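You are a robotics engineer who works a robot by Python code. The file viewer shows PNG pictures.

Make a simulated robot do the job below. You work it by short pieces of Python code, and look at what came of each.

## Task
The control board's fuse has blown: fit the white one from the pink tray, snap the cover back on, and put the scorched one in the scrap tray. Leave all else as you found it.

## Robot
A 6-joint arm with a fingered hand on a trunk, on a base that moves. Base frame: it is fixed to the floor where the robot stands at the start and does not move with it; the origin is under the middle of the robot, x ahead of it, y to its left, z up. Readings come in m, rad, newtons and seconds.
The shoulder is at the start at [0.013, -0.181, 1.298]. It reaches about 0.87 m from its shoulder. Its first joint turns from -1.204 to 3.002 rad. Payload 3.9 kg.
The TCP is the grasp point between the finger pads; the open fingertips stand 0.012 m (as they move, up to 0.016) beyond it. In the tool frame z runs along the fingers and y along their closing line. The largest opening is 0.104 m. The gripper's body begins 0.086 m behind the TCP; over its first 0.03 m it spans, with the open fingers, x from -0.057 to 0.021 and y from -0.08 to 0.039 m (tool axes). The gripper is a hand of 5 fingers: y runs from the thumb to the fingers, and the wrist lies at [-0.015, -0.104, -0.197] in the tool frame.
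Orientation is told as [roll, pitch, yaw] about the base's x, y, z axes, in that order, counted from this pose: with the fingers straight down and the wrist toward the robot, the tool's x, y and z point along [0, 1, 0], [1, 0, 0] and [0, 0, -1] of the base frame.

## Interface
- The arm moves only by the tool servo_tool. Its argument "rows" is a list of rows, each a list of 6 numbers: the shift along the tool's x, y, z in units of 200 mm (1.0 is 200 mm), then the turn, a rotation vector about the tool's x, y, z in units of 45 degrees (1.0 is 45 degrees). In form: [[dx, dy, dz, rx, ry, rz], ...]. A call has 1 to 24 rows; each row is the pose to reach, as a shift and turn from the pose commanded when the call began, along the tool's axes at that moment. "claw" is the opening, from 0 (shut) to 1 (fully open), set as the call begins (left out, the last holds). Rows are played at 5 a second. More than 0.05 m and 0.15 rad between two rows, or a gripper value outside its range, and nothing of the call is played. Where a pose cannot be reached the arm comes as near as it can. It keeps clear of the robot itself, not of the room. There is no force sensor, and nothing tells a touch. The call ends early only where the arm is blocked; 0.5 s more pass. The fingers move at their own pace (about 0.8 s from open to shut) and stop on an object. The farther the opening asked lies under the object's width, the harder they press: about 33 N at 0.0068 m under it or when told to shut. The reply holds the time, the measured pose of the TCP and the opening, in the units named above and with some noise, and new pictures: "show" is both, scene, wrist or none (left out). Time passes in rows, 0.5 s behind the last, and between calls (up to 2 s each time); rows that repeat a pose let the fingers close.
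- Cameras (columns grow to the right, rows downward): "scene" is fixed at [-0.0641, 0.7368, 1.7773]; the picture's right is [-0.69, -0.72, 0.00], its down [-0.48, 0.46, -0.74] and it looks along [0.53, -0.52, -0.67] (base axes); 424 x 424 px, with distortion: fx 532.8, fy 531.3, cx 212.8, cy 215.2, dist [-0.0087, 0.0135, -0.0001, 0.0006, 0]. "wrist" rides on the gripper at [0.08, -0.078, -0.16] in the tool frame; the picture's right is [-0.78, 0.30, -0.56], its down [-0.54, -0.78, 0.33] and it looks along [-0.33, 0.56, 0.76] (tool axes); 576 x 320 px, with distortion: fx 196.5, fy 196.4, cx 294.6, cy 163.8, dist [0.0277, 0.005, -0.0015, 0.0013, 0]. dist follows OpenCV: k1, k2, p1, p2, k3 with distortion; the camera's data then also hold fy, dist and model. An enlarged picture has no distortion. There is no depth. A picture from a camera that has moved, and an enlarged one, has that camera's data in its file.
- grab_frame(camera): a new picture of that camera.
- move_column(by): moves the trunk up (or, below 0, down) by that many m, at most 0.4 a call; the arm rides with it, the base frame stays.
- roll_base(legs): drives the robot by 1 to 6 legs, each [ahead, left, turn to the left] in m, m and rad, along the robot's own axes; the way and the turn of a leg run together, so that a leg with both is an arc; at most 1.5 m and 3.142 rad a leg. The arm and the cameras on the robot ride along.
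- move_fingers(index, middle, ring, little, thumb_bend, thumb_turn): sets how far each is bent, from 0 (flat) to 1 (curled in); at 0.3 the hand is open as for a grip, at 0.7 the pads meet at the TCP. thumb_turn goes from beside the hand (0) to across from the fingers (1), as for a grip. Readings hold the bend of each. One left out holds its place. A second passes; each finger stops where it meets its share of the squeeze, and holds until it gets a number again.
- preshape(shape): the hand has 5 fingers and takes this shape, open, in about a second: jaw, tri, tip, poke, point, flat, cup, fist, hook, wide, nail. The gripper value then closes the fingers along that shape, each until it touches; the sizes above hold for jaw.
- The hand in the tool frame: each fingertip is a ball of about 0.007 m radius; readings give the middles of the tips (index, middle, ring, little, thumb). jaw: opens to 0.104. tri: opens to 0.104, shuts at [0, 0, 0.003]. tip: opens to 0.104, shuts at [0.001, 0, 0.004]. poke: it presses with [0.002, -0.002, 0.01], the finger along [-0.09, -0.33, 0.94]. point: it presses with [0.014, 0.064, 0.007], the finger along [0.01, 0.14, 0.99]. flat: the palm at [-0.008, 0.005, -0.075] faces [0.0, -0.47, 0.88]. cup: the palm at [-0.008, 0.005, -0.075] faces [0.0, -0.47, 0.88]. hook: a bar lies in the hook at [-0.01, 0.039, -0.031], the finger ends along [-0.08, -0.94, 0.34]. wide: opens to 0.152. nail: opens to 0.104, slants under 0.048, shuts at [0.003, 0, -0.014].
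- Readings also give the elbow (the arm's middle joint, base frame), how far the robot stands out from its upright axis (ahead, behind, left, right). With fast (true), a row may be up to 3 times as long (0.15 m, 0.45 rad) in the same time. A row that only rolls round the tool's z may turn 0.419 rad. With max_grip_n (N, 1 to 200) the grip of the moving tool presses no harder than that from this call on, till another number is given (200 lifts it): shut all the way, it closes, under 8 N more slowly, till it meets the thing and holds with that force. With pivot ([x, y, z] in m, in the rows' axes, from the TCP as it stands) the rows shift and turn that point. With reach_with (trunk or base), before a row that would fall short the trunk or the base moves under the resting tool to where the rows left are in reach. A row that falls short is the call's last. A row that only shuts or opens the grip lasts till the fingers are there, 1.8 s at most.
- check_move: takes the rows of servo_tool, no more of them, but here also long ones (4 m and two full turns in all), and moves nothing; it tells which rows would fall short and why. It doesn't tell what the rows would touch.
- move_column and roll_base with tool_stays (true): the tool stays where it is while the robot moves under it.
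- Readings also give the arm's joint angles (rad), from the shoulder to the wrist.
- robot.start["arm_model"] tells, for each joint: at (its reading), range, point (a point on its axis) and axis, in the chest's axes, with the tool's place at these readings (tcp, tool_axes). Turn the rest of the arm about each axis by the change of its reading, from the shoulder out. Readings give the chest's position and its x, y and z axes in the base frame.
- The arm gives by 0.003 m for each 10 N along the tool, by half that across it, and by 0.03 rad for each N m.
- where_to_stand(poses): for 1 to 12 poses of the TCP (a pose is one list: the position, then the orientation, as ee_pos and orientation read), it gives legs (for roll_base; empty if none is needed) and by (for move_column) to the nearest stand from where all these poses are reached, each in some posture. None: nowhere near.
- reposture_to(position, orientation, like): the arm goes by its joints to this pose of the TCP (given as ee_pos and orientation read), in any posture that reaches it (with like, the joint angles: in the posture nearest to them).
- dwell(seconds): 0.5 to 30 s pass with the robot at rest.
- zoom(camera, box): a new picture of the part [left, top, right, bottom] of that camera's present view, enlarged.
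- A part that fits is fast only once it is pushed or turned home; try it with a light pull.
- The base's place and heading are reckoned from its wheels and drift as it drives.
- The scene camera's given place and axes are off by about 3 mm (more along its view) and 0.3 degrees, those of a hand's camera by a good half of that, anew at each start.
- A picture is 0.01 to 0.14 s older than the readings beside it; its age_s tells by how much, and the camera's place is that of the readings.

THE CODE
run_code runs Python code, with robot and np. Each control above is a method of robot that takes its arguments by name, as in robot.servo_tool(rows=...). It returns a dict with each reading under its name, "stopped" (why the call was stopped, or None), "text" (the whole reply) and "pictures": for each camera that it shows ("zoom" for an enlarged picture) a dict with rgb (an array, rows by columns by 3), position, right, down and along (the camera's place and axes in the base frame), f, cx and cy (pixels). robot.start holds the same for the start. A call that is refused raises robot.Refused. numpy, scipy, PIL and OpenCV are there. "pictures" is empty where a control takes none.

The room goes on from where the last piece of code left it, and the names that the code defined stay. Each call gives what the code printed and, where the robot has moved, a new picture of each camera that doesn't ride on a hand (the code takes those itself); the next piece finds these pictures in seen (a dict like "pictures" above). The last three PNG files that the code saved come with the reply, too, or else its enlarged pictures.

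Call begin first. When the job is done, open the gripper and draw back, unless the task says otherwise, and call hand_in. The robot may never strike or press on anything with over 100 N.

Request:
begin()

```text
The code runs in /workdir/runs/start0.
time_s: 0.0
ee_pos: [0.5437, -0.4531, 1.0654]
orientation: [0.0, 0.002, 0.0]
finger_gap: 0.1036
shape: jaw
bend: [0.3, 0.3, 0.3, 0.3, 0.3, 0.97]
fingertips: [[0.0066, 0.0586, 0.003], [-0.0104, 0.0589, 0.005], [-0.028, 0.0593, -0.0004], [-0.0422, 0.0576, -0.0189], [0.0007, -0.059, 0.0021]]
joint angles: [-0.698, 2.302, 0.0, 1.712, 1.588, -0.162, 0.723]
elbow: [0.1791, -0.4277, 1.4436]
trunk travel left (down, up): [-0.4, 0.057]
robot x, y, heading: [0.0003, -0.0014, -0.002]
stands out: [0.619, 0.284, 0.284, 0.516]
chest position: [-0.0262, -0.0048, 1.2957]
chest axes: [[0.9999, 0.0, -0.0108], [0.0, 1.0, 0.0037], [0.0108, -0.0037, 0.9999]]
at 0 s; pictures: scene
```

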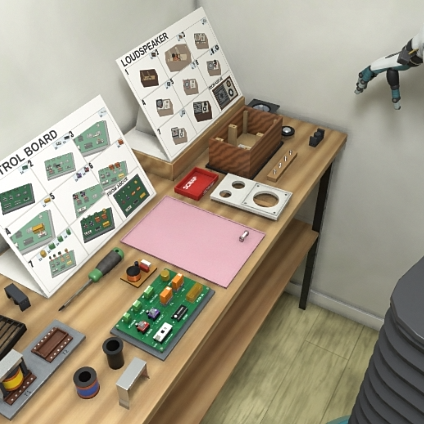

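```python
from PIL import Image
print(robot.start.keys())
print(robot.start['arm_model'])
def save(p,name,s=1):
    im=Image.fromarray(np.asarray(p['rgb']).astype(np.uint8))
    if s!=1: im=im.resize((int(im.width*s),int(im.height*s)),Image.LANCZOS)
    im.save(name)
r=robot.zoom(camera='scene',box=[100,250,230,380]); z1=r['pictures']['zoom']; save(z1,'a.png'); print(z1['rgb'].shape, {k:v for k,v in z1.items() if k!='rgb'})
r=robot.zoom(camera='scene',box=[160,150,300,290]); z2=r['pictures']['zoom']; save(z2,'b.png')
r=robot.zoom(camera='scene',box=[0,90,170,300]); z3=r['pictures']['zoom']; save(z3,'c.png')
```

```text
dict_keys(['stopped', 'text', 'time_s', 'ee_pos', 'orientation', 'finger_gap', 'shape', 'bend', 'fingertips', 'joint angles', 'elbow', 'trunk travel left (down, up)', 'robot x, y, heading', 'stands out', 'chest position', 'chest axes', 'pictures', 'arm_model'])
{'at': [-0.69831, 2.30209, 0.0, 1.71287, 1.58895, -0.16197, 0.72274], 'range': [[-1.15192, 2.96706], [-0.40143, 2.56563], [0.0, 0.0], [0.03491, 2.51327], [-2.86234, 2.86234], [-2.00713, 2.00713], [-3.00197, 3.00197]], 'point': [[0.0386, -0.1067, 0.0015], [0.0386, -0.1764, 0.0017], [0.0812, -0.2502, 0.0528], [0.2034, -0.4222, 0.1529], [0.287, -0.4342, 0.0967], [0.4633, -0.4592, -0.0241], [0.4969, -0.4594, -0.0677]], 'axis': [[0.0, -1.0, 0.0037], [-0.7666, 0.0024, 0.6421], [0.0, 0.0, 0.0], [0.478, 0.67, 0.5681], [0.6982, 0.1027, -0.7085], [0.5243, -0.7473, 0.4083], [0.6104, -0.0045, -0.7921]], 'slides': [False, False, False, False, False, False, False], 'tcp': [0.5699, -0.4453, -0.2203], 'tool_axes': [[-0.0005, 1.0, -0.0061], [0.9999, 0.0006, 0.0108], [0.0108, -0.0061, -0.9999]]}
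(424, 424, 3) {'position': array([-0.0641,  0.7368,  1.7773]), 'right': array([-0.6948, -0.7192,  0.    ]), 'down': array([-0.4808,  0.4645, -0.7437]), 'along': array([ 0.5349, -0.5167, -0.6685]), 'f': 1729.6, 'cx': 367.3, 'cy': -113.3, 'age_s': 0.085}
at 0 s; pictures: a.png, b.png, c.png
```

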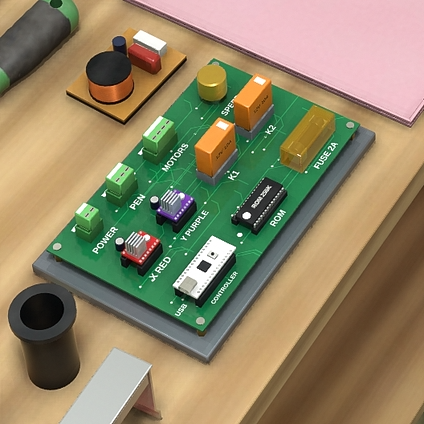

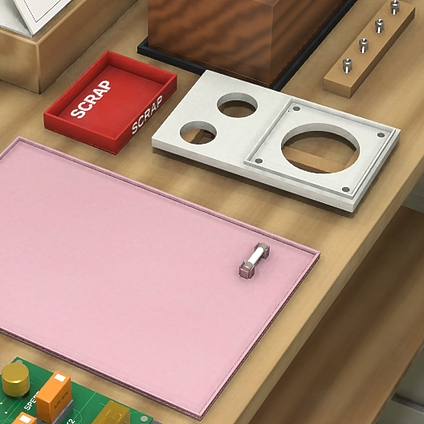

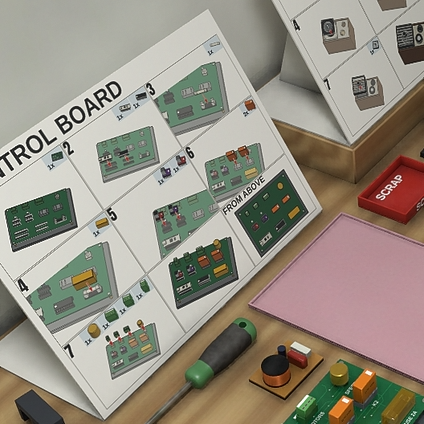

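```python
r=robot.zoom(camera='scene',box=[175,273,215,313]); z1=r['pictures']['zoom']; save(z1,'a.png',2)
r=robot.zoom(camera='scene',box=[225,218,261,254]); z2=r['pictures']['zoom']; save(z2,'b.png',2)
r=robot.zoom(camera='scene',box=[0,200,70,270]); z3=r['pictures']['zoom']; save(z3,'c.png',2)
```

```text
at 0 s; pictures: a.png, b.png, c.png
```

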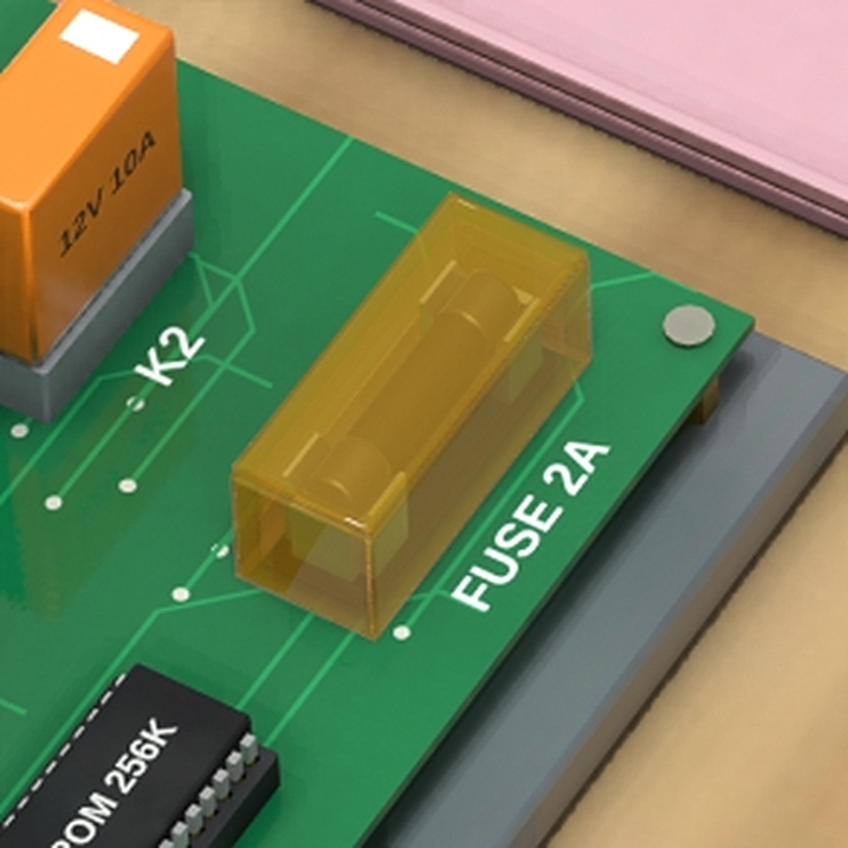

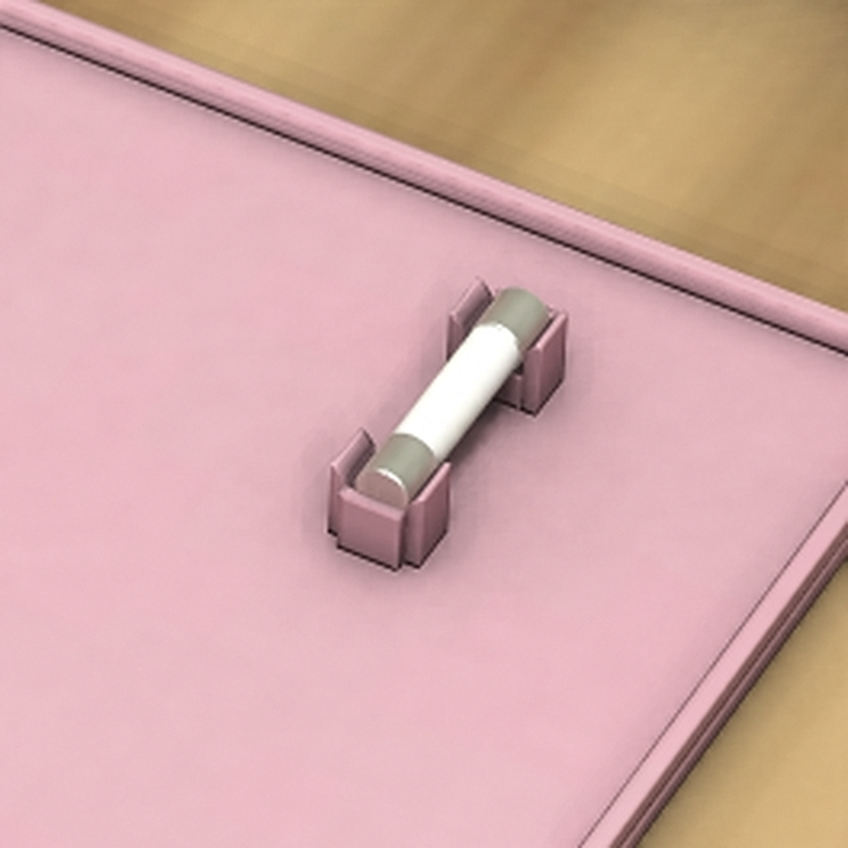

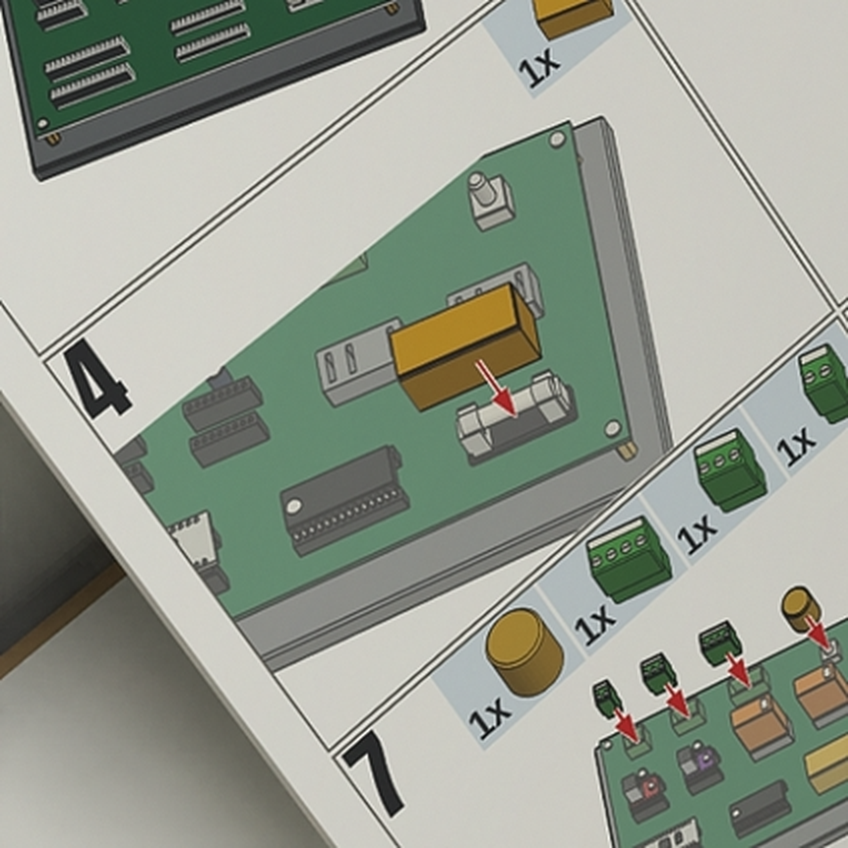

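```python
r=robot.zoom(camera='scene',box=[60,105,125,170]); z3=r['pictures']['zoom']; save(z3,'a.png',2)
r=robot.grab_frame(camera='wrist'); w=r['pictures']['wrist']; save(w,'b.png',2); print({k:v for k,v in w.items() if k!='rgb'})
r=robot.grab_frame(camera='scene'); s=r['pictures']['scene']; save(s,'c.png',2); print({k:v for k,v in s.items() if k!='rgb'})
```

```text
{'position': array([ 0.464 , -0.3726,  1.2249]), 'right': array([ 0.2972, -0.7757,  0.5567]), 'down': array([-0.7767, -0.5356, -0.3316]), 'along': array([ 0.5555, -0.3339, -0.7616]), 'f': 196.5, 'cx': 294.6, 'cy': 163.8, 'fy': 196.4, 'dist': array([ 0.0277,  0.005 , -0.0015,  0.0013,  0.    ]), 'model': 'radial', 'age_s': 0.065}
{'position': array([-0.0641,  0.7368,  1.7773]), 'right': array([-0.6948, -0.7192,  0.    ]), 'down': array([-0.4808,  0.4645, -0.7437]), 'along': array([ 0.5349, -0.5167, -0.6685]), 'f': 532.8, 'cx': 212.8, 'cy': 215.2, 'fy': 531.3, 'dist': array([-0.0087,  0.0135, -0.0001,  0.0006,  0.    ]), 'model': 'radial', 'age_s': 0.085}
at 0 s; pictures: a.png, b.png, c.png
```

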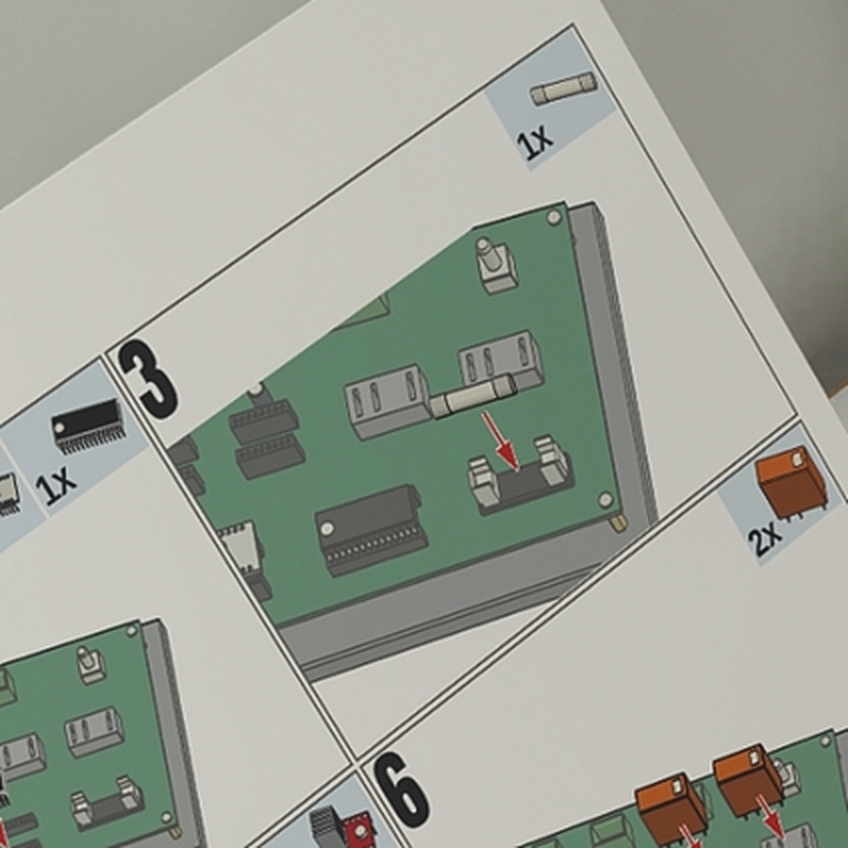

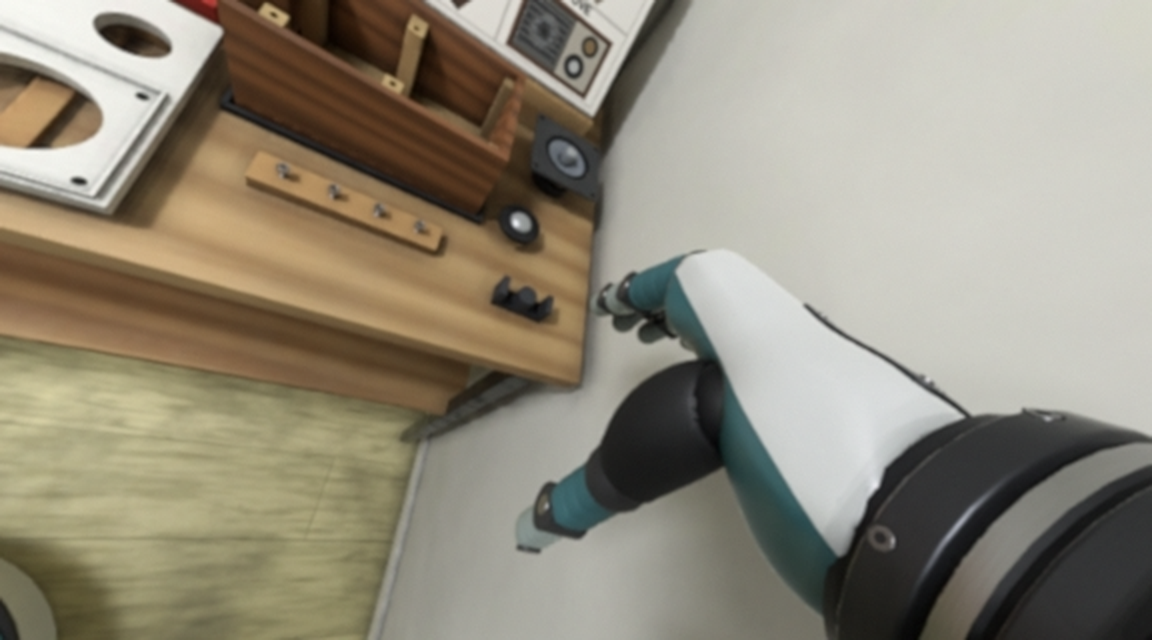

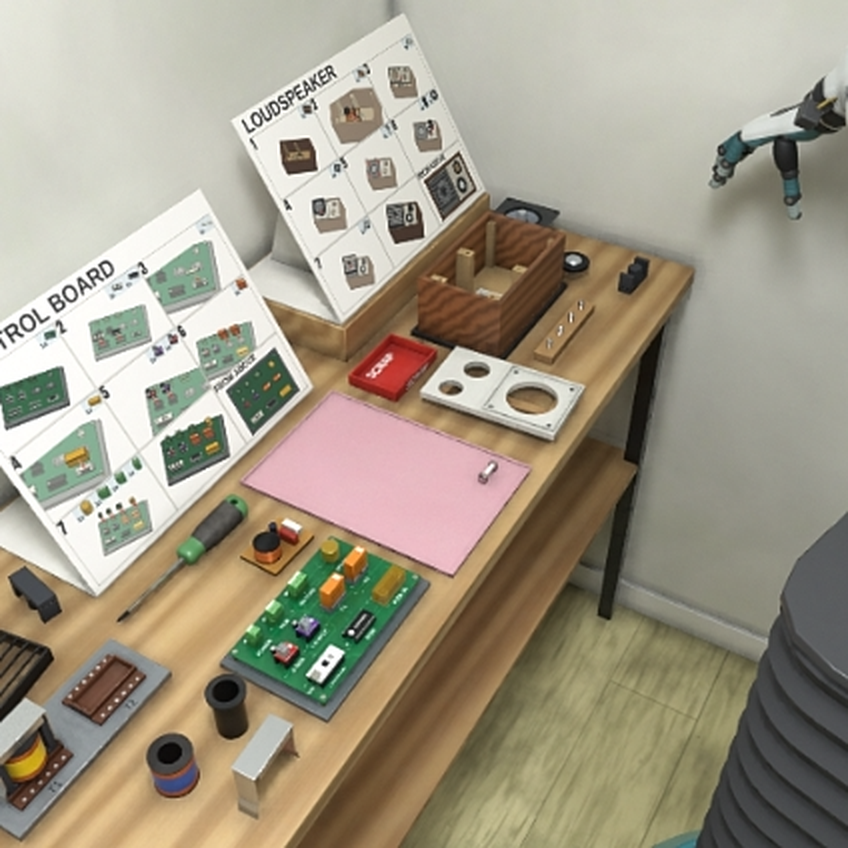

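```python
import cv2
from scipy.spatial.transform import Rotation as Rot
np.set_printoptions(precision=4,suppress=True,linewidth=160)
def ray(p,u,v,s=1):
    # u,v in a picture saved at scale s
    u=(u+0.5)/s-0.5; v=(v+0.5)/s-0.5
    fx=p['f']; fy=p.get('fy',fx)
    if 'dist' in p and p['dist'] is not None:
        K=np.array([[fx,0,p['cx']],[0,fy,p['cy']],[0,0,1]])
        x,y=cv2.undistortPoints(np.array([[[u,v]]],float),K,np.array(p['dist'],float))[0,0]
    else: x=(u-p['cx'])/fx; y=(v-p['cy'])/fy
    d=np.array(p['along'])+x*np.array(p['right'])+y*np.array(p['down'])
    return np.array(p['position'],float),d/np.linalg.norm(d)
def onz(p,u,v,z,s=1):
    o,d=ray(p,u,v,s); return o+d*(z-o[2])/d[2]
def tri(rays):
    A=np.zeros((3,3));b=np.zeros(3)
    for o,d in rays:
        M=np.eye(3)-np.outer(d,d);A+=M;b+=M@o
    X=np.linalg.solve(A,b)
    return X,[float(np.linalg.norm(np.cross(X-o,d))) for o,d in rays]
def proj(p,X,s=1):
    X=np.array(X,float)-p['position']
    c=np.array([X@p['right'],X@p['down'],X@p['along']])
    fx=p['f']; fy=p.get('fy',fx)
    if 'dist' in p and p['dist'] is not None:
        K=np.array([[fx,0,p['cx']],[0,fy,p['cy']],[0,0,1]])
        uv=cv2.projectPoints(c[None],np.zeros(3),np.zeros(3),K,np.array(p['dist'],float))[0][0,0]
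    else: uv=np.array([p['cx']+fx*c[0]/c[2],p['cy']+fy*c[1]/c[2]])
    return (uv+0.5)*s-0.5
print(tri([ray(s,693,268,2),ray(w,578,382,2)]))
print(tri([ray(s,574,260,2),ray(w,519,223,2)]))
print(tri([ray(s,555,434,2),ray(w,108,205,2)]))
zt=0.85
```

```text
(array([ 0.6632, -0.5474,  0.8504]), [0.0007389387019416153, 0.0007389387019415036])
(array([ 0.7814, -0.3959,  0.8782]), [0.00043991618818839856, 0.000439916188188095])
(array([ 0.5976, -0.1401,  0.8022]), [0.007076324247128795, 0.007076324247128669])
at 0 s; pictures: none, as the robot has not moved
```

```python
print('cover top',[onz(z1,u,v,0.885,2) for u,v in [(452,193),(587,254),(371,531),(233,467)]])
print('fuse',[onz(z2,u,v,0.865,2) for u,v in [(522,305),(383,490)]])
print('scrap',[onz(s,u,v,0.865,2) for u,v in [(392,334),(438,349),(395,391),(349,374)]])
print('pink',[onz(s,u,v,0.855,2) for u,v in [(334,392),(531,466),(452,574),(243,482)]])
print('edge',[onz(s,u,v,0.85,2) for u,v in [(693,268),(500,545),(280,845)]])
print('base',[onz(s,u,v,0.858,2) for u,v in [(430,580),(327,716),(221,663)]])
print('sheet', onz(s,313,389,0.85,2), onz(s,96,594,0.85,2))
```

```text
cover top [array([0.5164, 0.2265, 0.885 ]), array([0.5006, 0.222 , 0.885 ]), array([0.4891, 0.2627, 0.885 ]), array([0.505 , 0.2672, 0.885 ])]
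fuse [array([0.5646, 0.011 , 0.865 ]), array([0.5556, 0.0417, 0.865 ])]
scrap [array([ 0.8487, -0.0773,  0.865 ]), array([ 0.7781, -0.0999,  0.865 ]), array([0.7523, 0.006 , 0.865 ]), array([0.8225, 0.0264, 0.865 ])]
pink [array([0.8169, 0.0586, 0.855 ]), array([ 0.5356, -0.0246,  0.855 ]), array([0.4797, 0.1709, 0.855 ]), array([0.7625, 0.2513, 0.855 ])]
edge [array([ 0.6627, -0.5478,  0.85  ]), array([0.475 , 0.0966, 0.85  ]), array([0.3641, 0.5079, 0.85  ])]
base [array([0.4889, 0.1966, 0.858 ]), array([0.4341, 0.3927, 0.858 ]), array([0.5594, 0.4309, 0.858 ])]
sheet [0.8465 0.0714 0.85  ] [0.7373 0.4736 0.85  ]
at 0 s; pictures: none, as the robot has not moved
```

```python
R0=np.array([[0,1,0],[1,0,0],[0,0,-1]],float).T
def Rof(o): return Rot.from_euler('xyz',o).as_matrix()@R0
def oof(R): return Rot.from_matrix(R@R0.T).as_euler('xyz')
ST=dict(robot.start)
def upd(r):
    global ST
    if 'ee_pos' in r: ST=r
    return r
def pose(r=None):
    r=r or ST
    return np.array(r['ee_pos'],float),Rof(r['orientation'])
def relrow(p0,Ra,p1,Rb):
    return list(Ra.T@(p1-p0)/0.2)+list(Rot.from_matrix(Ra.T@Rb).as_rotvec()/(np.pi/4))
YAW=0.274
P={'cover':[0.503,0.245,0.88],'cover_up':[0.503,0.245,0.98],'fuse':[0.56,0.026,0.865],'scrap':[0.80,-0.036,0.88],'scrap_up':[0.80,-0.036,0.93]}
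for k,v in P.items():
    print(k,robot.where_to_stand(poses=[v+[0,0,YAW]])['text'])
print(robot.where_to_stand(poses=[v+[0,0,YAW] for v in P.values()])['text'])
p0,Ra=pose()
rows=[relrow(p0,Ra,np.array(v),Rof([0,0,YAW])) for v in [[0.56,0.0,1.06],P['cover_up'],P['cover'],P['cover_up'],P['fuse'],P['scrap_up']]]
print(robot.check_move(rows=rows)['text'])
```

```text
cover legs: [[0.0, 0.075, 0.0], [0.0, 0.0, 0.524]]
by: -0.1
cover_up legs: [[-0.075, 0.0, 0.0], [0.0, 0.0, 0.524]]
by: -0.1
fuse legs: [[0.0, 0.15, 0.0]]
by: 0.0
scrap legs: [[0.15, 0.075, 0.0]]
by: -0.2
scrap_up legs: [[0.15, 0.075, 0.0]]
by: -0.2
legs: [[0.075, -0.075, 0.0], [0.0, 0.0, 1.047]]
by: 0.0
would fall short: row 1, 2, 3, 4, 5, 6 (row 1: joint 2 at its end (1 is at the shoulder); short by 0.263 m and 0.157 rad; the last pose is in reach with the trunk moved by -0.3 m; with reach_with the robot looks for a place from which the rows are in reach)
fingertips at the last pose, as now bent (base frame): [[0.851, -0.013, 0.929], [0.857, -0.029, 0.928], [0.862, -0.045, 0.932], [0.864, -0.06, 0.951], [0.74, -0.05, 0.93]]
at 0 s; pictures: scene
```

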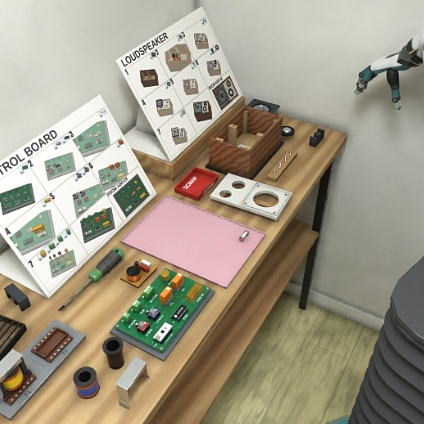

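```python
from scipy.optimize import least_squares
AM=robot.start['arm_model']
q0=np.array(AM['at']); rng=np.array(AM['range']); pts=np.array(AM['point']); axs=np.array(AM['axis'])
tcp0=np.array(AM['tcp']); TA0=np.array(AM['tool_axes']).T
act=[0,1,3,4,5,6]
def fk(q):
    R=np.eye(3);t=np.zeros(3);el=None
    for i in act:
        a=axs[i]/np.linalg.norm(axs[i]); Ri=Rot.from_rotvec(a*(q[i]-q0[i])).as_matrix()
        if i==3: el=R@pts[3]+t
        t=t+R@(pts[i]-Ri@pts[i]); R=R@Ri
    return R@tcp0+t,R@TA0,el
def ik(p,R,qi):
    def f(x):
        q=np.zeros(7);q[act]=x; pp,RR,_=fk(q)
        return np.r_[pp-p,0.3*Rot.from_matrix(RR@R.T).as_rotvec()]
    r=least_squares(f,np.clip(qi[act],rng[act,0]+1e-3,rng[act,1]-1e-3),bounds=(rng[act,0],rng[act,1]),max_nfev=40)
    q=np.zeros(7);q[act]=r.x
    return q,np.linalg.norm(r.fun)
def tochest(p,R,bx,by,h,dz):
    Rb=Rot.from_euler('z',h).as_matrix()
    c=np.array([bx,by,0])+Rb@np.array([-0.0262,-0.004,1.2957+dz])
    return Rb.T@(np.array(p)-c),Rb.T@R
import time
t0=time.time()
res=[]
T=[P['cover'],[0.503,0.245,1.0],P['fuse'],[0.56,0.026,1.0],P['scrap'],P['scrap_up']]
for (bx,by) in [(0,0),(0.1,0.03),(0.05,0.2),(0.0,0.35),(0.08,0.12)]:
  for h in [0.274,0.7,1.05,1.4]:
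    for dz in [0,-0.15]:
        out=[]
        for t in T:
            q,e=ik(*tochest(t,Rof([0,0,YAW]),bx,by,h,dz),q0)
            m=np.min(np.minimum(q-rng[:,0],rng[:,1]-q)[act])
            out.append(round(m,2) if e<1e-3 else -1)
        print(bx,by,h,dz,[float(o) for o in out])
print(time.time()-t0)
```

```text
0 0 0.274 0 [-1.0, -1.0, -1.0, -1.0, -1.0, -1.0]
0 0 0.274 -0.15 [-1.0, -1.0, -1.0, -1.0, -1.0, -1.0]
0 0 0.7 0 [-1.0, -1.0, -1.0, 0.31, -1.0, -1.0]
0 0 0.7 -0.15 [-1.0, -1.0, 0.29, 0.19, 0.06, 0.07]
0 0 1.05 0 [-1.0, -1.0, -1.0, -1.0, -1.0, 0.32]
0 0 1.05 -0.15 [-1.0, -1.0, -1.0, -1.0, -1.0, -1.0]
0 0 1.4 0 [0.06, -1.0, -1.0, -1.0, -1.0, -1.0]
0 0 1.4 -0.15 [-1.0, -1.0, -1.0, -1.0, -1.0, -1.0]
0.1 0.03 0.274 0 [-1.0, -1.0, -1.0, -1.0, -1.0, -1.0]
0.1 0.03 0.274 -0.15 [-1.0, -1.0, -1.0, -1.0, -1.0, -1.0]
0.1 0.03 0.7 0 [-1.0, -1.0, -1.0, -1.0, -1.0, 0.08]
0.1 0.03 0.7 -0.15 [-1.0, -1.0, -1.0, -1.0, 0.49, 0.58]
0.1 0.03 1.05 0 [-1.0, -1.0, -1.0, -1.0, -1.0, -1.0]
0.1 0.03 1.05 -0.15 [-1.0, -1.0, -1.0, -1.0, -1.0, -1.0]
0.1 0.03 1.4 0 [-1.0, -1.0, -1.0, -1.0, -1.0, -1.0]
0.1 0.03 1.4 -0.15 [-1.0, -1.0, -1.0, -1.0, -1.0, -1.0]
0.05 0.2 0.274 0 [-1.0, -1.0, -1.0, 0.34, -1.0, -1.0]
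0.05 0.2 0.274 -0.15 [-1.0, -1.0, 0.31, 0.18, -1.0, 0.02]
0.05 0.2 0.7 0 [-1.0, 0.02, -1.0, -1.0, -1.0, 0.1]
0.05 0.2 0.7 -0.15 [-1.0, -1.0, -1.0, -1.0, -1.0, -1.0]
0.05 0.2 1.05 0 [-1.0, -1.0, -1.0, -1.0, -1.0, -1.0]
0.05 0.2 1.05 -0.15 [-1.0, -1.0, -1.0, -1.0, -1.0, -1.0]
0.05 0.2 1.4 0 [-1.0, -1.0, -1.0, -1.0, -1.0, -1.0]
0.05 0.2 1.4 -0.15 [-1.0, -1.0, -1.0, -1.0, -1.0, -1.0]
0.0 0.35 0.274 0 [-1.0, 0.1, -1.0, 0.59, -1.0, -1.0]
0.0 0.35 0.274 -0.15 [0.13, 0.06, 0.57, -1.0, -1.0, -1.0]
0.0 0.35 0.7 0 [0.2, -1.0, -1.0, -1.0, -1.0, -1.0]
0.0 0.35 0.7 -0.15 [-1.0, -1.0, -1.0, -1.0, -1.0, -1.0]
0.0 0.35 1.05 0 [-1.0, -1.0, -1.0, -1.0, -1.0, -1.0]
0.0 0.35 1.05 -0.15 [-1.0, -1.0, -1.0, -1.0, -1.0, -1.0]
0.0 0.35 1.4 0 [-1.0, -1.0, -1.0, -1.0, -1.0, -1.0]
0.0 0.35 1.4 -0.15 [-1.0, -1.0, -1.0, -1.0, -1.0, -1.0]
0.08 0.12 0.274 0 [-1.0, -1.0, -1.0, 0.08, -1.0, -1.0]
0.08 0.12 0.274 -0.15 [-1.0, -1.0, 0.1, 0.05, -1.0, -1.0]
0.08 0.12 0.7 0 [-1.0, -1.0, -1.0, -1.0, -1.0, 0.15]
0.08 0.12 0.7 -0.15 [-1.0, -1.0, -1.0, -1.0, 0.81, -1.0]
0.08 0.12 1.05 0 [-1.0, -1.0, -1.0, -1.0, -1.0, -1.0]
0.08 0.12 1.05 -0.15 [-1.0, -1.0, -1.0, -1.0, -1.0, -1.0]
0.08 0.12 1.4 0 [0.12, -1.0, -1.0, -1.0, -1.0, -1.0]
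0.08 0.12 1.4 -0.15 [-1.0, -1.0, -1.0, -1.0, -1.0, -1.0]
16.525951623916626
at 0 s; pictures: none, as the robot has not moved
```

```python
AX=np.array([axs[i]/np.linalg.norm(axs[i]) for i in act]); PT=pts[act]; Q0=q0[act]; LO=rng[act,0]; HI=rng[act,1]
def skew(a): return np.array([[0,-a[2],a[1]],[a[2],0,-a[0]],[-a[1],a[0],0]])
KS=[skew(a) for a in AX]
def fkv(Q):
    n=len(Q);R=np.tile(np.eye(3),(n,1,1));t=np.zeros((n,3));W=[];Pp=[]
    for j in range(6):
        W.append(R@AX[j]);Pp.append(R@PT[j]+t)
        d=(Q[:,j]-Q0[j])[:,None,None]
        Ri=np.eye(3)+np.sin(d)*KS[j]+(1-np.cos(d))*KS[j]@KS[j]
        t=t+np.einsum('nij,nj->ni',R,PT[j]-Ri@PT[j]);R=R@Ri
    p=R@tcp0+t;RR=R@TA0
    J=np.stack([np.concatenate([np.cross(W[j],p-Pp[j]),0.3*W[j]],1) for j in range(6)],2)
    return p,RR,J,Pp[2]
rs=np.random.RandomState(0); SEED=LO+(HI-LO)*rs.rand(40,6)
def ikall(p,R,seed=SEED):
    Q=seed.copy()
    for it in range(50):
        pp,RR,J,el=fkv(Q)
        e=np.concatenate([p-pp,0.3*Rot.from_matrix(R@RR.transpose(0,2,1)).as_rotvec()],1)
        dq=np.linalg.solve(J.transpose(0,2,1)@J+1e-4*np.eye(6),(J.transpose(0,2,1)@e[...,None]))[...,0]
        dq*=np.minimum(1,0.5/(np.abs(dq).max(1,keepdims=True)+1e-9))
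        Q=np.clip(Q+dq,LO,HI)
    ok=np.linalg.norm(e,axis=1)<1e-3; out=[]
    for q,Jq,E in zip(Q[ok],J[ok],el[ok]):
        if all(np.abs(q-o[0]).max()>0.05 for o in out):
            out.append((q,float(np.min(np.minimum(q-LO,HI-q))),float(np.linalg.svd(Jq)[1][-1]),E))
    return out
t0=time.time()
for st in [(0,0,0.7,-0.15),(0,0,1.05,-0.15),(0.075,-0.075,1.047,0),(0.0,0.35,0.274,-0.15),(0.0,0.5,0.274,-0.15)]:
    print(st)
    for k in ['cover','fuse','scrap_up']:
        for o in ikall(*tochest(P[k],Rof([0,0,YAW]),*st)): print('  ',k,o[0].round(2),round(o[1],2),round(o[2],3),o[3].round(2))
print(time.time()-t0)
```

```text
(0, 0, 0.7, -0.15)
   cover [ 0.53 -0.05  1.89  2.83  1.81 -2.87] 0.03 0.107 [ 0.23 -0.16 -0.27]
   fuse [ 0.23  0.39  2.15  0.12 -1.79  0.51] 0.22 0.07 [ 0.14 -0.3  -0.29]
   fuse [ 0.23  0.93  2.   -2.52  1.56 -2.44] 0.34 0.077 [ 0.11 -0.44 -0.18]
   fuse [-0.72  2.16  2.23  0.5  -0.79  2.1 ] 0.29 0.079 [ 0.18 -0.45  0.12]
   scrap_up [ 0.88  0.6   1.14  0.33 -1.44  0.14] 0.57 0.081 [ 0.27 -0.36 -0.15]
   scrap_up [-0.95  2.5   1.25  2.28 -0.28  0.53] 0.07 0.015 [ 0.27 -0.38  0.13]
(0, 0, 1.05, -0.15)
   cover [ 0.4   0.07  2.   -0.38 -1.88  0.55] 0.12 0.103 [ 0.2  -0.2  -0.29]
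(0.075, -0.075, 1.047, 0)
   cover [ 0.22  0.08  1.85  2.79  1.58 -2.46] 0.07 0.119 [ 0.14 -0.21 -0.31]
   cover [ 0.23 -0.26  1.63 -0.7  -1.38  0.74] 0.14 0.135 [ 0.14 -0.09 -0.3 ]
   fuse [-0.33  0.39  2.14 -0.16 -1.4   0.97] 0.37 0.083 [-0.03 -0.3  -0.3 ]
   fuse [-0.33  1.01  2.11 -2.83  1.34 -1.84] 0.04 0.076 [ 0.01 -0.46 -0.17]
   scrap_up [-0.32  1.25  1.66  0.61 -0.92  1.15] 0.83 0.028 [ 0.03 -0.49 -0.11]
   scrap_up [-0.23  1.4   1.35 -2.14  0.79 -2.36] 0.64 0.042 [ 0.05 -0.5  -0.06]
   scrap_up [-0.8   1.87  1.32 -1.84  0.38 -2.01] 0.35 0.038 [ 0.13 -0.49  0.05]
   scrap_up [-0.72  1.62  1.66  0.61 -0.63  1.61] 0.43 0.027 [ 0.07 -0.51 -0.  ]
(0.0, 0.35, 0.274, -0.15)
   cover [-0.74  2.44  2.22  0.23 -0.52  2.25] 0.13 0.078 [ 0.23 -0.39  0.17]
   cover [ 0.34  0.05  2.19  0.06 -1.88  0.04] 0.13 0.076 [ 0.18 -0.2  -0.3 ]
   cover [ 0.34  0.64  2.05 -2.53  1.65 -2.86] 0.14 0.091 [ 0.15 -0.38 -0.24]
   fuse [-0.12  1.31  1.94  1.03 -0.95  0.44] 0.58 0.019 [ 0.06 -0.5  -0.08]
   fuse [-0.38  1.62  1.94  1.07 -0.63  0.66] 0.57 0.02 [ 0.07 -0.51  0.01]
(0.0, 0.5, 0.274, -0.15)
2.0345630645751953
at 0 s; pictures: none, as the robot has not moved
```

```python
NRM=np.array([np.cos(YAW),np.sin(YAW),0]); TAN=np.array([-np.sin(YAW),np.cos(YAW),0])
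def step_ik(Q,p,R,n=6):
    # Q (n,6), p (n,3), R (n,3,3)
    for it in range(n):
        pp,RR,J,el=fkv(Q)
        e=np.concatenate([p-pp,0.3*Rot.from_matrix(R@RR.transpose(0,2,1)).as_rotvec()],1)
        dq=np.linalg.solve(J.transpose(0,2,1)@J+1e-5*np.eye(6),(J.transpose(0,2,1)@e[...,None]))[...,0]
        dq*=np.minimum(1,0.5/(np.abs(dq).max(1,keepdims=True)+1e-9))
        Q=np.clip(Q+dq,LO,HI)
    return Q,np.linalg.norm(e,axis=1),J,el
stands=[]
for dn in [-0.15,-0.05,0.05,0.13]:
  for dt in [-0.1,0,0.1,0.2,0.3,0.4,0.5]:
    for h in [0,0.274,0.55,0.8,1.05,1.3]:
      for dz in [0.04,-0.06,-0.16,-0.26]:
        b=dn*NRM+dt*TAN; stands.append((b[0],b[1],h,dz,dn,dt))
stands=np.array(stands); ns=14
t0=time.time()
SS=np.repeat(stands,ns,0); Q=np.tile(SEED[:ns],(len(stands),1))
def tcv(p,R,SS):
    Rb=Rot.from_euler('z',SS[:,2:3]).as_matrix()
    c=np.c_[SS[:,0],SS[:,1],1.2957+SS[:,3]]+Rb@np.array([-0.0262,-0.004,0])
    return np.einsum('nji,nj->ni',Rb,np.array(p)-c),Rb.transpose(0,2,1)@R,Rb,c
Rg=Rof([0,0,YAW])
pp,RR,_,_=tcv(P['cover'],Rg,SS)
Q,e,J,el=step_ik(Q,pp,RR,35)
ok=e<1e-3; Q=Q[ok];SS=SS[ok]
_,idx=np.unique(np.c_[SS,Q.round(1)],axis=0,return_index=True);Q=Q[idx];SS=SS[idx]; Qc=Q.copy()
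way=[P['cover'],[0.503,0.245,0.98],[0.56,0.026,0.98],P['fuse'],[0.56,0.026,0.95],P['scrap_up']]
mm=np.full(len(Q),9.);sv=mm.copy();ez=mm.copy();rec=[]
for a,b in zip(way[:-1],way[1:]):
    for f in np.linspace(0,1,6):
        pp,RR,Rb,c=tcv(np.array(a)*(1-f)+np.array(b)*f,Rg,SS)
        Q,e,J,el=step_ik(Q,pp,RR,5)
        m=np.minimum(Q-LO,HI-Q).min(1); m[e>1e-3]=-1
        mm=np.minimum(mm,m);sv=np.minimum(sv,np.linalg.svd(J)[1][:,-1]);ez=np.minimum(ez,el[:,2]+c[:,2])
    rec.append((mm.copy(),sv.copy(),ez.copy()))
print(time.time()-t0,len(Q))
for k in (2,4):
    mm,sv,ez=rec[k]; sc=np.minimum(mm/0.35,sv/0.07)
    print('through',k)
    for i in np.argsort(-sc)[:14]: print(SS[i].round(2),Qc[i].round(2),mm[i].round(2),sv[i].round(3),ez[i].round(2))
```

```text
5.422914981842041 469
through 2
[-0.2   0.15  0.55 -0.06 -0.15  0.2 ] [ 0.7   0.07  1.17 -0.1  -1.25  0.25] 0.47 0.089 1.0
[-0.17  0.06  0.8   0.04 -0.15  0.1 ] [ 0.55  0.14  1.06 -0.19 -1.04  0.53] 0.55 0.089 1.07
[-0.1   0.18  0.55  0.04 -0.05  0.2 ] [ 0.32  0.01  1.46 -0.17 -1.16  0.3 ] 0.41 0.089 1.03
[-0.06  0.4   0.27  0.04  0.05  0.4 ] [ 0.16  0.22  1.68  0.21 -1.19  0.03] 0.52 0.078 1.02
[-0.14 -0.04  0.8  -0.06 -0.15  0.  ] [ 0.75 -0.03  1.05 -0.35 -1.25  0.56] 0.37 0.102 0.98
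[-0.14 -0.04  0.8   0.04 -0.15  0.  ] [ 0.73 -0.02  0.75 -0.41 -0.94  0.69] 0.37 0.072 1.06
[-0.02 -0.11  1.05  0.04 -0.05 -0.1 ] [ 0.44 -0.05  1.22 -0.51 -1.22  0.86] 0.35 0.067 1.03
[-0.13  0.28  0.27  0.04 -0.05  0.3 ] [ 0.48 -0.06  1.25 -0.06 -1.08  0.02] 0.33 0.072 1.06
[-0.12 -0.14  1.05  0.04 -0.15 -0.1 ] [ 0.75  0.09  0.69 -0.42 -0.98  0.89] 0.49 0.066 1.06
[-0.17  0.06  0.8  -0.06 -0.15  0.1 ] [ 0.6   0.17  1.31 -0.14 -1.34  0.46] 0.4 0.065 0.99
[-0.13  0.28  0.27 -0.06 -0.05  0.3 ] [ 0.55 -0.07  1.47 -0.07 -1.38  0.01] 0.33 0.099 0.97
[-0.12 -0.14  1.05 -0.06 -0.15 -0.1 ] [ 0.76  0.09  1.02 -0.35 -1.29  0.74] 0.32 0.073 0.98
[-0.13  0.28  0.55  0.04 -0.05  0.3 ] [ 0.24  0.27  1.52  0.1  -1.15  0.28] 0.57 0.064 1.04
[-0.23  0.25  0.55 -0.16 -0.15  0.3 ] [ 0.77  0.31  1.36  0.14 -1.5   0.17] 0.31 0.062 0.93
through 4
[-0.02 -0.11  1.05  0.04 -0.05 -0.1 ] [ 0.44 -0.05  1.22 -0.51 -1.22  0.86] 0.35 0.061 1.03
[-0.05 -0.01  0.8  -0.06 -0.05  0.  ] [ 0.48 -0.17  1.51 -0.48 -1.43  0.49] 0.18 0.045 0.96
[-0.02 -0.11  1.05 -0.06 -0.05 -0.1 ] [ 0.52 -0.05  1.45 -0.49 -1.48  0.72] 0.12 0.028 0.96
[ 0.08 -0.08  1.05  0.04  0.05 -0.1 ] [ 0.22 -0.24  1.51 -0.7  -1.28  0.82] 0.11 0.044 1.01
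[-0.02 -0.11  0.8  -0.06 -0.05 -0.1 ] [ 0.64 -0.32  1.18 -0.65 -1.32  0.65] 0.05 0.06 0.93
[-0.02 -0.11  0.8   0.04 -0.05 -0.1 ] [ 0.59 -0.28  0.93 -0.68 -1.06  0.82] 0.08 0.008 1.02
[0.07 0.23 0.8  0.04 0.13 0.2 ] [-0.39  0.1   2.18 -0.26 -1.24  0.61] -1.0 0.0 1.01
[0.07 0.23 1.05 0.04 0.13 0.2 ] [-0.74  0.48  2.26 -0.25 -1.2   1.22] -1.0 0.0 1.1
[ 0.08 -0.08  0.8   0.04  0.05 -0.1 ] [ 0.28 -0.24  1.58  2.59  1.3  -2.62] -1.0 0.072 1.02
[ 0.08 -0.08  1.05 -0.26  0.05 -0.1 ] [ 0.75 -0.31  1.82 -0.82 -1.98  0.37] -1.0 0.001 0.81
[ 0.08 -0.08  1.05 -0.16  0.05 -0.1 ] [ 0.5  -0.32  1.82 -0.77 -1.76  0.49] -1.0 0.0 0.88
[ 0.08 -0.08  1.05 -0.06  0.05 -0.1 ] [ 0.32 -0.29  1.71 -0.72 -1.52  0.64] -1.0 0.004 0.93
[ 0.08 -0.08  1.05  0.04  0.05 -0.1 ] [ 0.21  0.06  1.73  2.77  1.46 -2.41] -1.0 0.016 1.02
[ 0.07  0.23  0.55 -0.16  0.13  0.2 ] [ 0.25  0.6   2.4  -2.71  1.96 -2.51] -1.0 0.006 0.88
at 0 s; pictures: none, as the robot has not moved
```

```python
stands=[]
for dn in [-0.12,-0.09,-0.06,-0.03,0]:
  for dt in [-0.1,-0.05,0,0.05,0.1,0.15]:
    for h in [0.7,0.8,0.9,1.0,1.1,1.2]:
      for dz in [0.03,0,-0.04]:
        b=dn*NRM+dt*TAN; stands.append((b[0],b[1],h,dz,dn,dt))
SS=np.array(stands); Q=np.tile([0.5,0,1.2,-0.3,-1.2,0.6],(len(SS),1))
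pp,RR,_,_=tcv(P['cover'],Rg,SS); Q,e,J,el=step_ik(Q,pp,RR,20); Qc=Q.copy()
way=[P['cover'],[0.503,0.245,1.0],[0.56,0.026,1.0],P['fuse'],[0.56,0.026,0.95],P['scrap_up'],P['scrap']]
mm=np.full(len(Q),9.);sv=mm.copy();ez=mm.copy();rec=[]
for a,b in zip(way[:-1],way[1:]):
    for f in np.linspace(0,1,6):
        pp,RR,Rb,c=tcv(np.array(a)*(1-f)+np.array(b)*f,Rg,SS)
        Q,e,J,el=step_ik(Q,pp,RR,5)
        m=np.minimum(Q-LO,HI-Q).min(1); m[e>1e-3]=-1
        mm=np.minimum(mm,m);sv=np.minimum(sv,np.linalg.svd(J)[1][:,-1]);ez=np.minimum(ez,el[:,2]+c[:,2])
    rec.append((mm.copy(),sv.copy(),ez.copy(),Q.copy()))
for k in (2,5):
    mm,sv,ez,Qe=rec[k]; sc=np.minimum(mm/0.35,sv/0.07)
    print('through',k)
    for i in np.argsort(-sc)[:10]: print(SS[i].round(2),Qc[i].round(2),mm[i].round(2),sv[i].round(3),ez[i].round(2),Qe[i].round(2), rec[2][1][i].round(3))
```

```text
through 2
[-0.13  0.02  0.8   0.03 -0.12  0.05] [ 0.53  0.03  1.14 -0.31 -1.11  0.58] 0.43 0.087 1.05 [ 0.18  0.54  1.42  0.22 -1.05  0.52] 0.087
[-0.14  0.06  0.7   0.   -0.12  0.1 ] [ 0.54  0.02  1.23 -0.25 -1.18  0.45] 0.42 0.091 1.03 [ 0.27  0.54  1.41  0.3  -1.1   0.39] 0.091
[-0.14  0.06  0.7   0.03 -0.12  0.1 ] [ 0.53  0.01  1.14 -0.26 -1.09  0.48] 0.42 0.098 1.06 [ 0.27  0.51  1.33  0.28 -1.02  0.36] 0.098
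[-0.16  0.11  0.7   0.03 -0.12  0.15] [ 0.47  0.11  1.24 -0.15 -1.12  0.43] 0.52 0.082 1.05 [ 0.23  0.62  1.3   0.41 -0.96  0.33] 0.082
[-0.09 -0.13  1.    0.03 -0.12 -0.1 ] [ 0.68  0.    0.86 -0.46 -1.08  0.85] 0.4 0.085 1.04 [ 0.17  0.44  1.47  0.01 -1.16  0.76] 0.085
[-0.13  0.02  0.8   0.   -0.12  0.05] [ 0.54  0.03  1.22 -0.29 -1.2   0.55] 0.43 0.079 1.03 [ 0.18  0.58  1.51  0.26 -1.13  0.54] 0.079
[-0.11  0.07  0.7   0.03 -0.09  0.1 ] [ 0.44 -0.01  1.29 -0.29 -1.15  0.47] 0.39 0.085 1.04 [ 0.15  0.53  1.47  0.27 -1.04  0.44] 0.085
[-0.12 -0.03  0.9   0.03 -0.12  0.  ] [ 0.54  0.05  1.12 -0.34 -1.13  0.68] 0.45 0.077 1.05 [ 0.11  0.56  1.49  0.18 -1.08  0.67] 0.077
[-0.11  0.07  0.7   0.   -0.09  0.1 ] [ 0.46 -0.01  1.37 -0.28 -1.24  0.44] 0.39 0.076 1.01 [ 0.15  0.58  1.56  0.3  -1.12  0.46] 0.076
[-0.16  0.11  0.7   0.   -0.12  0.15] [ 0.49  0.12  1.32 -0.14 -1.21  0.41] 0.46 0.075 1.02 [ 0.22  0.66  1.38  0.43 -1.03  0.36] 0.075
through 5
[-0.   -0.1   1.    0.03 -0.03 -0.1 ] [ 0.43 -0.13  1.27 -0.57 -1.24  0.82] 0.24 0.064 1.02 [ 0.48  0.68  0.88  0.35 -0.88  0.41] 0.066
[-0.03 -0.11  1.    0.   -0.06 -0.1 ] [ 0.51 -0.09  1.24 -0.52 -1.28  0.78] 0.25 0.044 1.0 [ 0.68  0.67  0.68  0.34 -0.87  0.29] 0.065
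[-0.02 -0.06  0.9   0.03 -0.03 -0.05] [ 0.38 -0.16  1.34 -0.55 -1.22  0.71] 0.21 0.047 1.02 [ 0.64  0.62  0.7   0.37 -0.82  0.21] 0.066
[-0.   -0.1   1.    0.   -0.03 -0.1 ] [ 0.44 -0.14  1.34 -0.57 -1.32  0.77] 0.21 0.056 0.99 [ 0.45  0.72  1.    0.38 -0.97  0.44] 0.056
[-0.02 -0.06  0.9   0.   -0.03 -0.05] [ 0.4  -0.17  1.41 -0.55 -1.3   0.66] 0.2 0.056 1.0 [ 0.59  0.66  0.84  0.38 -0.92  0.26] 0.056
[ 0.03 -0.1   1.    0.03  0.   -0.1 ] [ 0.36 -0.19  1.36 -0.63 -1.26  0.8 ] 0.18 0.059 1.01 [ 0.29  0.72  1.12  0.37 -0.94  0.55] 0.059
[-0.04 -0.06  0.9  -0.04 -0.06 -0.05] [ 0.51 -0.12  1.39 -0.49 -1.38  0.62] 0.17 0.038 0.97 [ 0.82  0.65  0.63  0.34 -0.92  0.14] 0.057
[-0.03 -0.11  0.9  -0.04 -0.06 -0.1 ] [ 0.6  -0.2   1.22 -0.57 -1.32  0.7 ] 0.17 0.045 0.95 [ 0.84  0.57  0.66  0.24 -0.95  0.23] 0.084
[-0.03 -0.11  1.1   0.03 -0.06 -0.1 ] [ 0.43  0.02  1.27 -0.45 -1.26  0.86] 0.32 0.033 1.04 [ 0.52  0.77  0.69  0.45 -0.79  0.35] 0.033
[ 0.03 -0.1   1.    0.    0.   -0.1 ] [ 0.38 -0.2   1.43 -0.62 -1.34  0.75] 0.16 0.049 0.99 [ 0.27  0.77  1.22  0.4  -1.02  0.58] 0.049
at 0 s; pictures: none, as the robot has not moved
```

```python
r=upd(robot.move_column(by=0.025)); print(r['text'])
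r=upd(robot.roll_base(legs=[[-0.10,-0.03,0],[0,0,0.9]])); print(r['text'])
r=robot.grab_frame(camera='wrist'); w=r['pictures']['wrist']; save(w,'b.png',2)
```

```text
time_s: 1.1
ee_pos: [0.543, -0.4542, 1.0905]
orientation: [0.0, 0.004, 0.0]
finger_gap: 0.1036
shape: jaw
bend: [0.3, 0.3, 0.3, 0.3, 0.3, 0.97]
fingertips: [[0.0066, 0.0586, 0.003], [-0.0104, 0.0589, 0.005], [-0.028, 0.0593, -0.0004], [-0.0422, 0.0576, -0.0189], [0.0007, -0.059, 0.0021]]
joint angles: [-0.71, 2.321, 0.0, 1.702, 1.667, -0.155, 0.663]
elbow: [0.1813, -0.4206, 1.4708]
trunk travel left (down, up): [-0.425, 0.032]
robot x, y, heading: [0.0003, -0.0014, -0.002]
stands out: [0.619, 0.284, 0.284, 0.517]
chest position: [-0.0272, -0.0055, 1.3217]
chest axes: [[1.0, 0.0, -0.0051], [0.0, 1.0, 0.0038], [0.0051, -0.0038, 1.0]]
time_s: 4.5
ee_pos: [0.594, 0.1056, 1.0913]
orientation: [0.001, 0.005, 0.891]
finger_gap: 0.1039
shape: jaw
bend: [0.3, 0.3, 0.3, 0.3, 0.3, 0.97]
fingertips: [[0.0066, 0.0586, 0.003], [-0.0104, 0.0589, 0.005], [-0.028, 0.0593, -0.0004], [-0.0422, 0.0576, -0.0189], [0.0007, -0.059, 0.0021]]
joint angles: [-0.707, 2.32, 0.0, 1.703, 1.665, -0.159, 0.663]
elbow: [0.3426, -0.1555, 1.474]
trunk travel left (down, up): [-0.423, 0.034]
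robot x, y, heading: [-0.1027, -0.0297, 0.888]
stands out: [0.619, 0.323, 0.284, 0.517]
chest position: [-0.1146, -0.0539, 1.3215]
chest axes: [[0.6293, 0.7771, -0.0054], [-0.7771, 0.6293, 0.0035], [0.0061, 0.002, 1.0]]
at 5 s; pictures: scene, b.png
```

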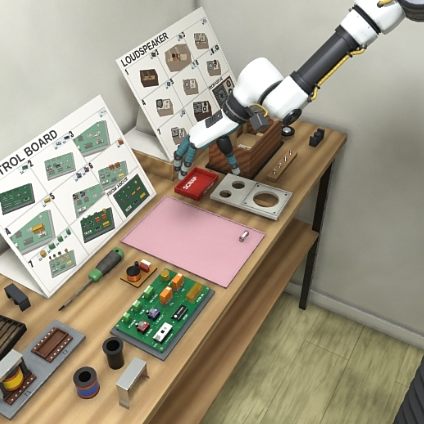

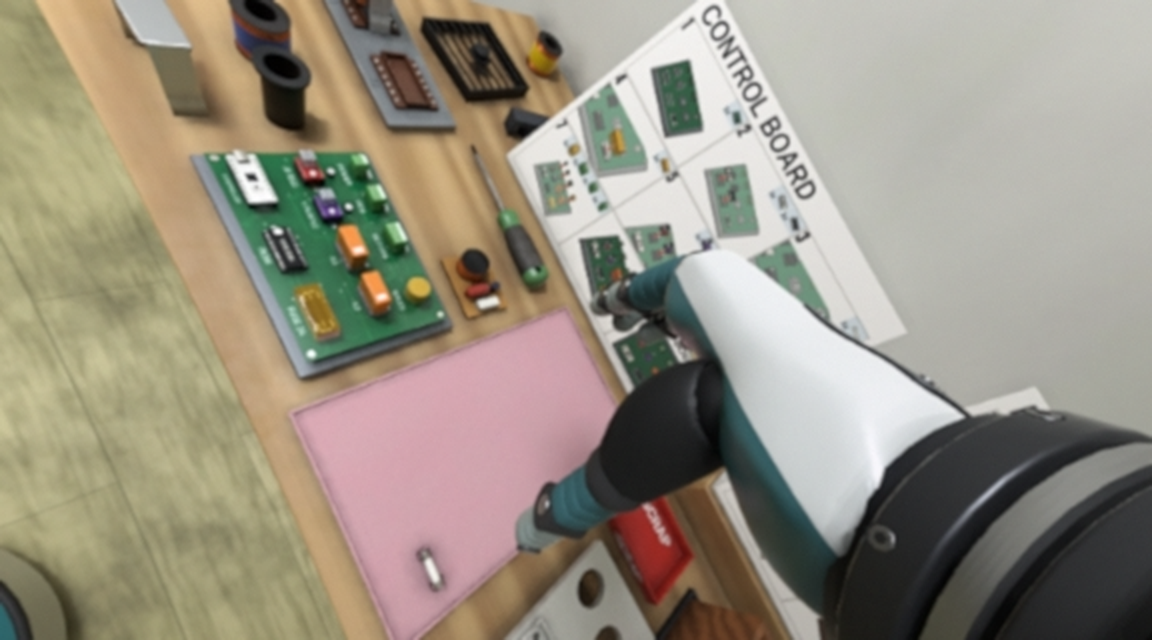

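```python
def chest(r=None):
    r=r or ST
    return np.array(r['chest position']),np.array(r['chest axes']).T
def qnow(): return np.array(ST['joint angles'])[act]
def ik_here(p,R,qs):
    c,C=chest()
    Q,e,J,el=step_ik(np.array([qs],float),(C.T@(np.array(p)-c))[None],(C.T@R)[None],25)
    return Q[0],float(e[0]),float(np.minimum(Q-LO,HI-Q).min()),float(np.linalg.svd(J[0])[1][-1]),C@el[0]+c
c,C=chest(); print('fk check',C@fkv(qnow()[None])[0][0]+c,ST['ee_pos'])
for p in [[0.50,0.10,1.08],[0.50,0.10,1.02],P['cover'],P['fuse'],[0.503,0.245,1.0]]:
    print(p,ik_here(p,Rg,[0.5,0,1.2,-0.3,-1.2,0.6]))
qt=ik_here([0.50,0.10,1.08],Rg,[0.5,0,1.2,-0.3,-1.2,0.6])[0]
for f in np.linspace(0,1,9):
    p_,R_,_,el=fkv((qnow()*(1-f)+qt*f)[None]); print(round(f,2),C@p_[0]+c,C@el[0]+c,(C@R_[0])[:,2])
```

```text
fk check [0.5893 0.108  1.0951] [0.594, 0.1056, 1.0913]
[0.5, 0.1, 1.08] (array([ 0.43  ,  0.4255,  1.9773,  0.0704, -1.8585,  0.5867]), 4.3103248658761e-16, 0.14863895217407896, 0.08219841487311694, array([ 0.2485, -0.103 ,  1.0602]))
[0.5, 0.1, 1.02] (array([ 0.3078,  0.3983,  1.9239,  0.0325, -1.6915,  0.6141]), 2.604860041067423e-16, 0.31561329425398843, 0.09451186175693109, array([ 0.2219, -0.1227,  1.0402]))
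[0.503, 0.245, 0.88] (array([ 0.5125,  0.0212,  1.1819, -0.3647, -1.1642,  0.6657]), 2.0567320086554572e-16, 0.4226171472233595, 0.11680841901014002, array([0.17  , 0.0061, 1.0478]))
[0.56, 0.026, 0.865] (array([ 0.0839,  0.5536,  1.5543,  0.1606, -1.1143,  0.6874]), 1.772850734477304e-16, 0.8928779420390129, 0.121623083424273, array([ 0.2149, -0.2039,  1.0441]))
[0.503, 0.245, 1.0] (array([ 0.6147,  0.0233,  1.4272, -0.3328, -1.4903,  0.5412]), 4.780782442329925e-16, 0.424748106810768, 0.13695258465493448, array([0.1876, 0.0266, 1.0684]))
0.0 [0.5893 0.108  1.0951] [ 0.3419 -0.1555  1.4737] [ 0.0008 -0.0034 -1.    ]
0.12 [0.6049 0.0443 1.0948] [ 0.3418 -0.2289  1.443 ] [ 0.0208 -0.0517 -0.9984]
0.25 [ 0.6098 -0.0009  1.0835] [ 0.3348 -0.2852  1.392 ] [ 0.0393 -0.0854 -0.9956]
0.38 [ 0.6079 -0.0246  1.0669] [ 0.3241 -0.318   1.3264] [ 0.0584 -0.1054 -0.9927]
0.5 [ 0.601  -0.0271  1.0511] [ 0.3117 -0.3234  1.2537] [ 0.0759 -0.1126 -0.9907]
0.62 [ 0.5888 -0.011   1.0417] [ 0.2988 -0.3007  1.183 ] [ 0.0861 -0.1071 -0.9905]
0.75 [0.5697 0.019  1.0426] [ 0.285  -0.2524  1.1227] [ 0.0815 -0.0879 -0.9928]
0.88 [0.541  0.0578 1.0554] [ 0.269  -0.184   1.0802] [ 0.0548 -0.0529 -0.9971]
1.0 [0.5  0.1  1.08] [ 0.2485 -0.103   1.0602] [ 0. -0. -1.]
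at 5 s; pictures: none, as the robot has not moved
```

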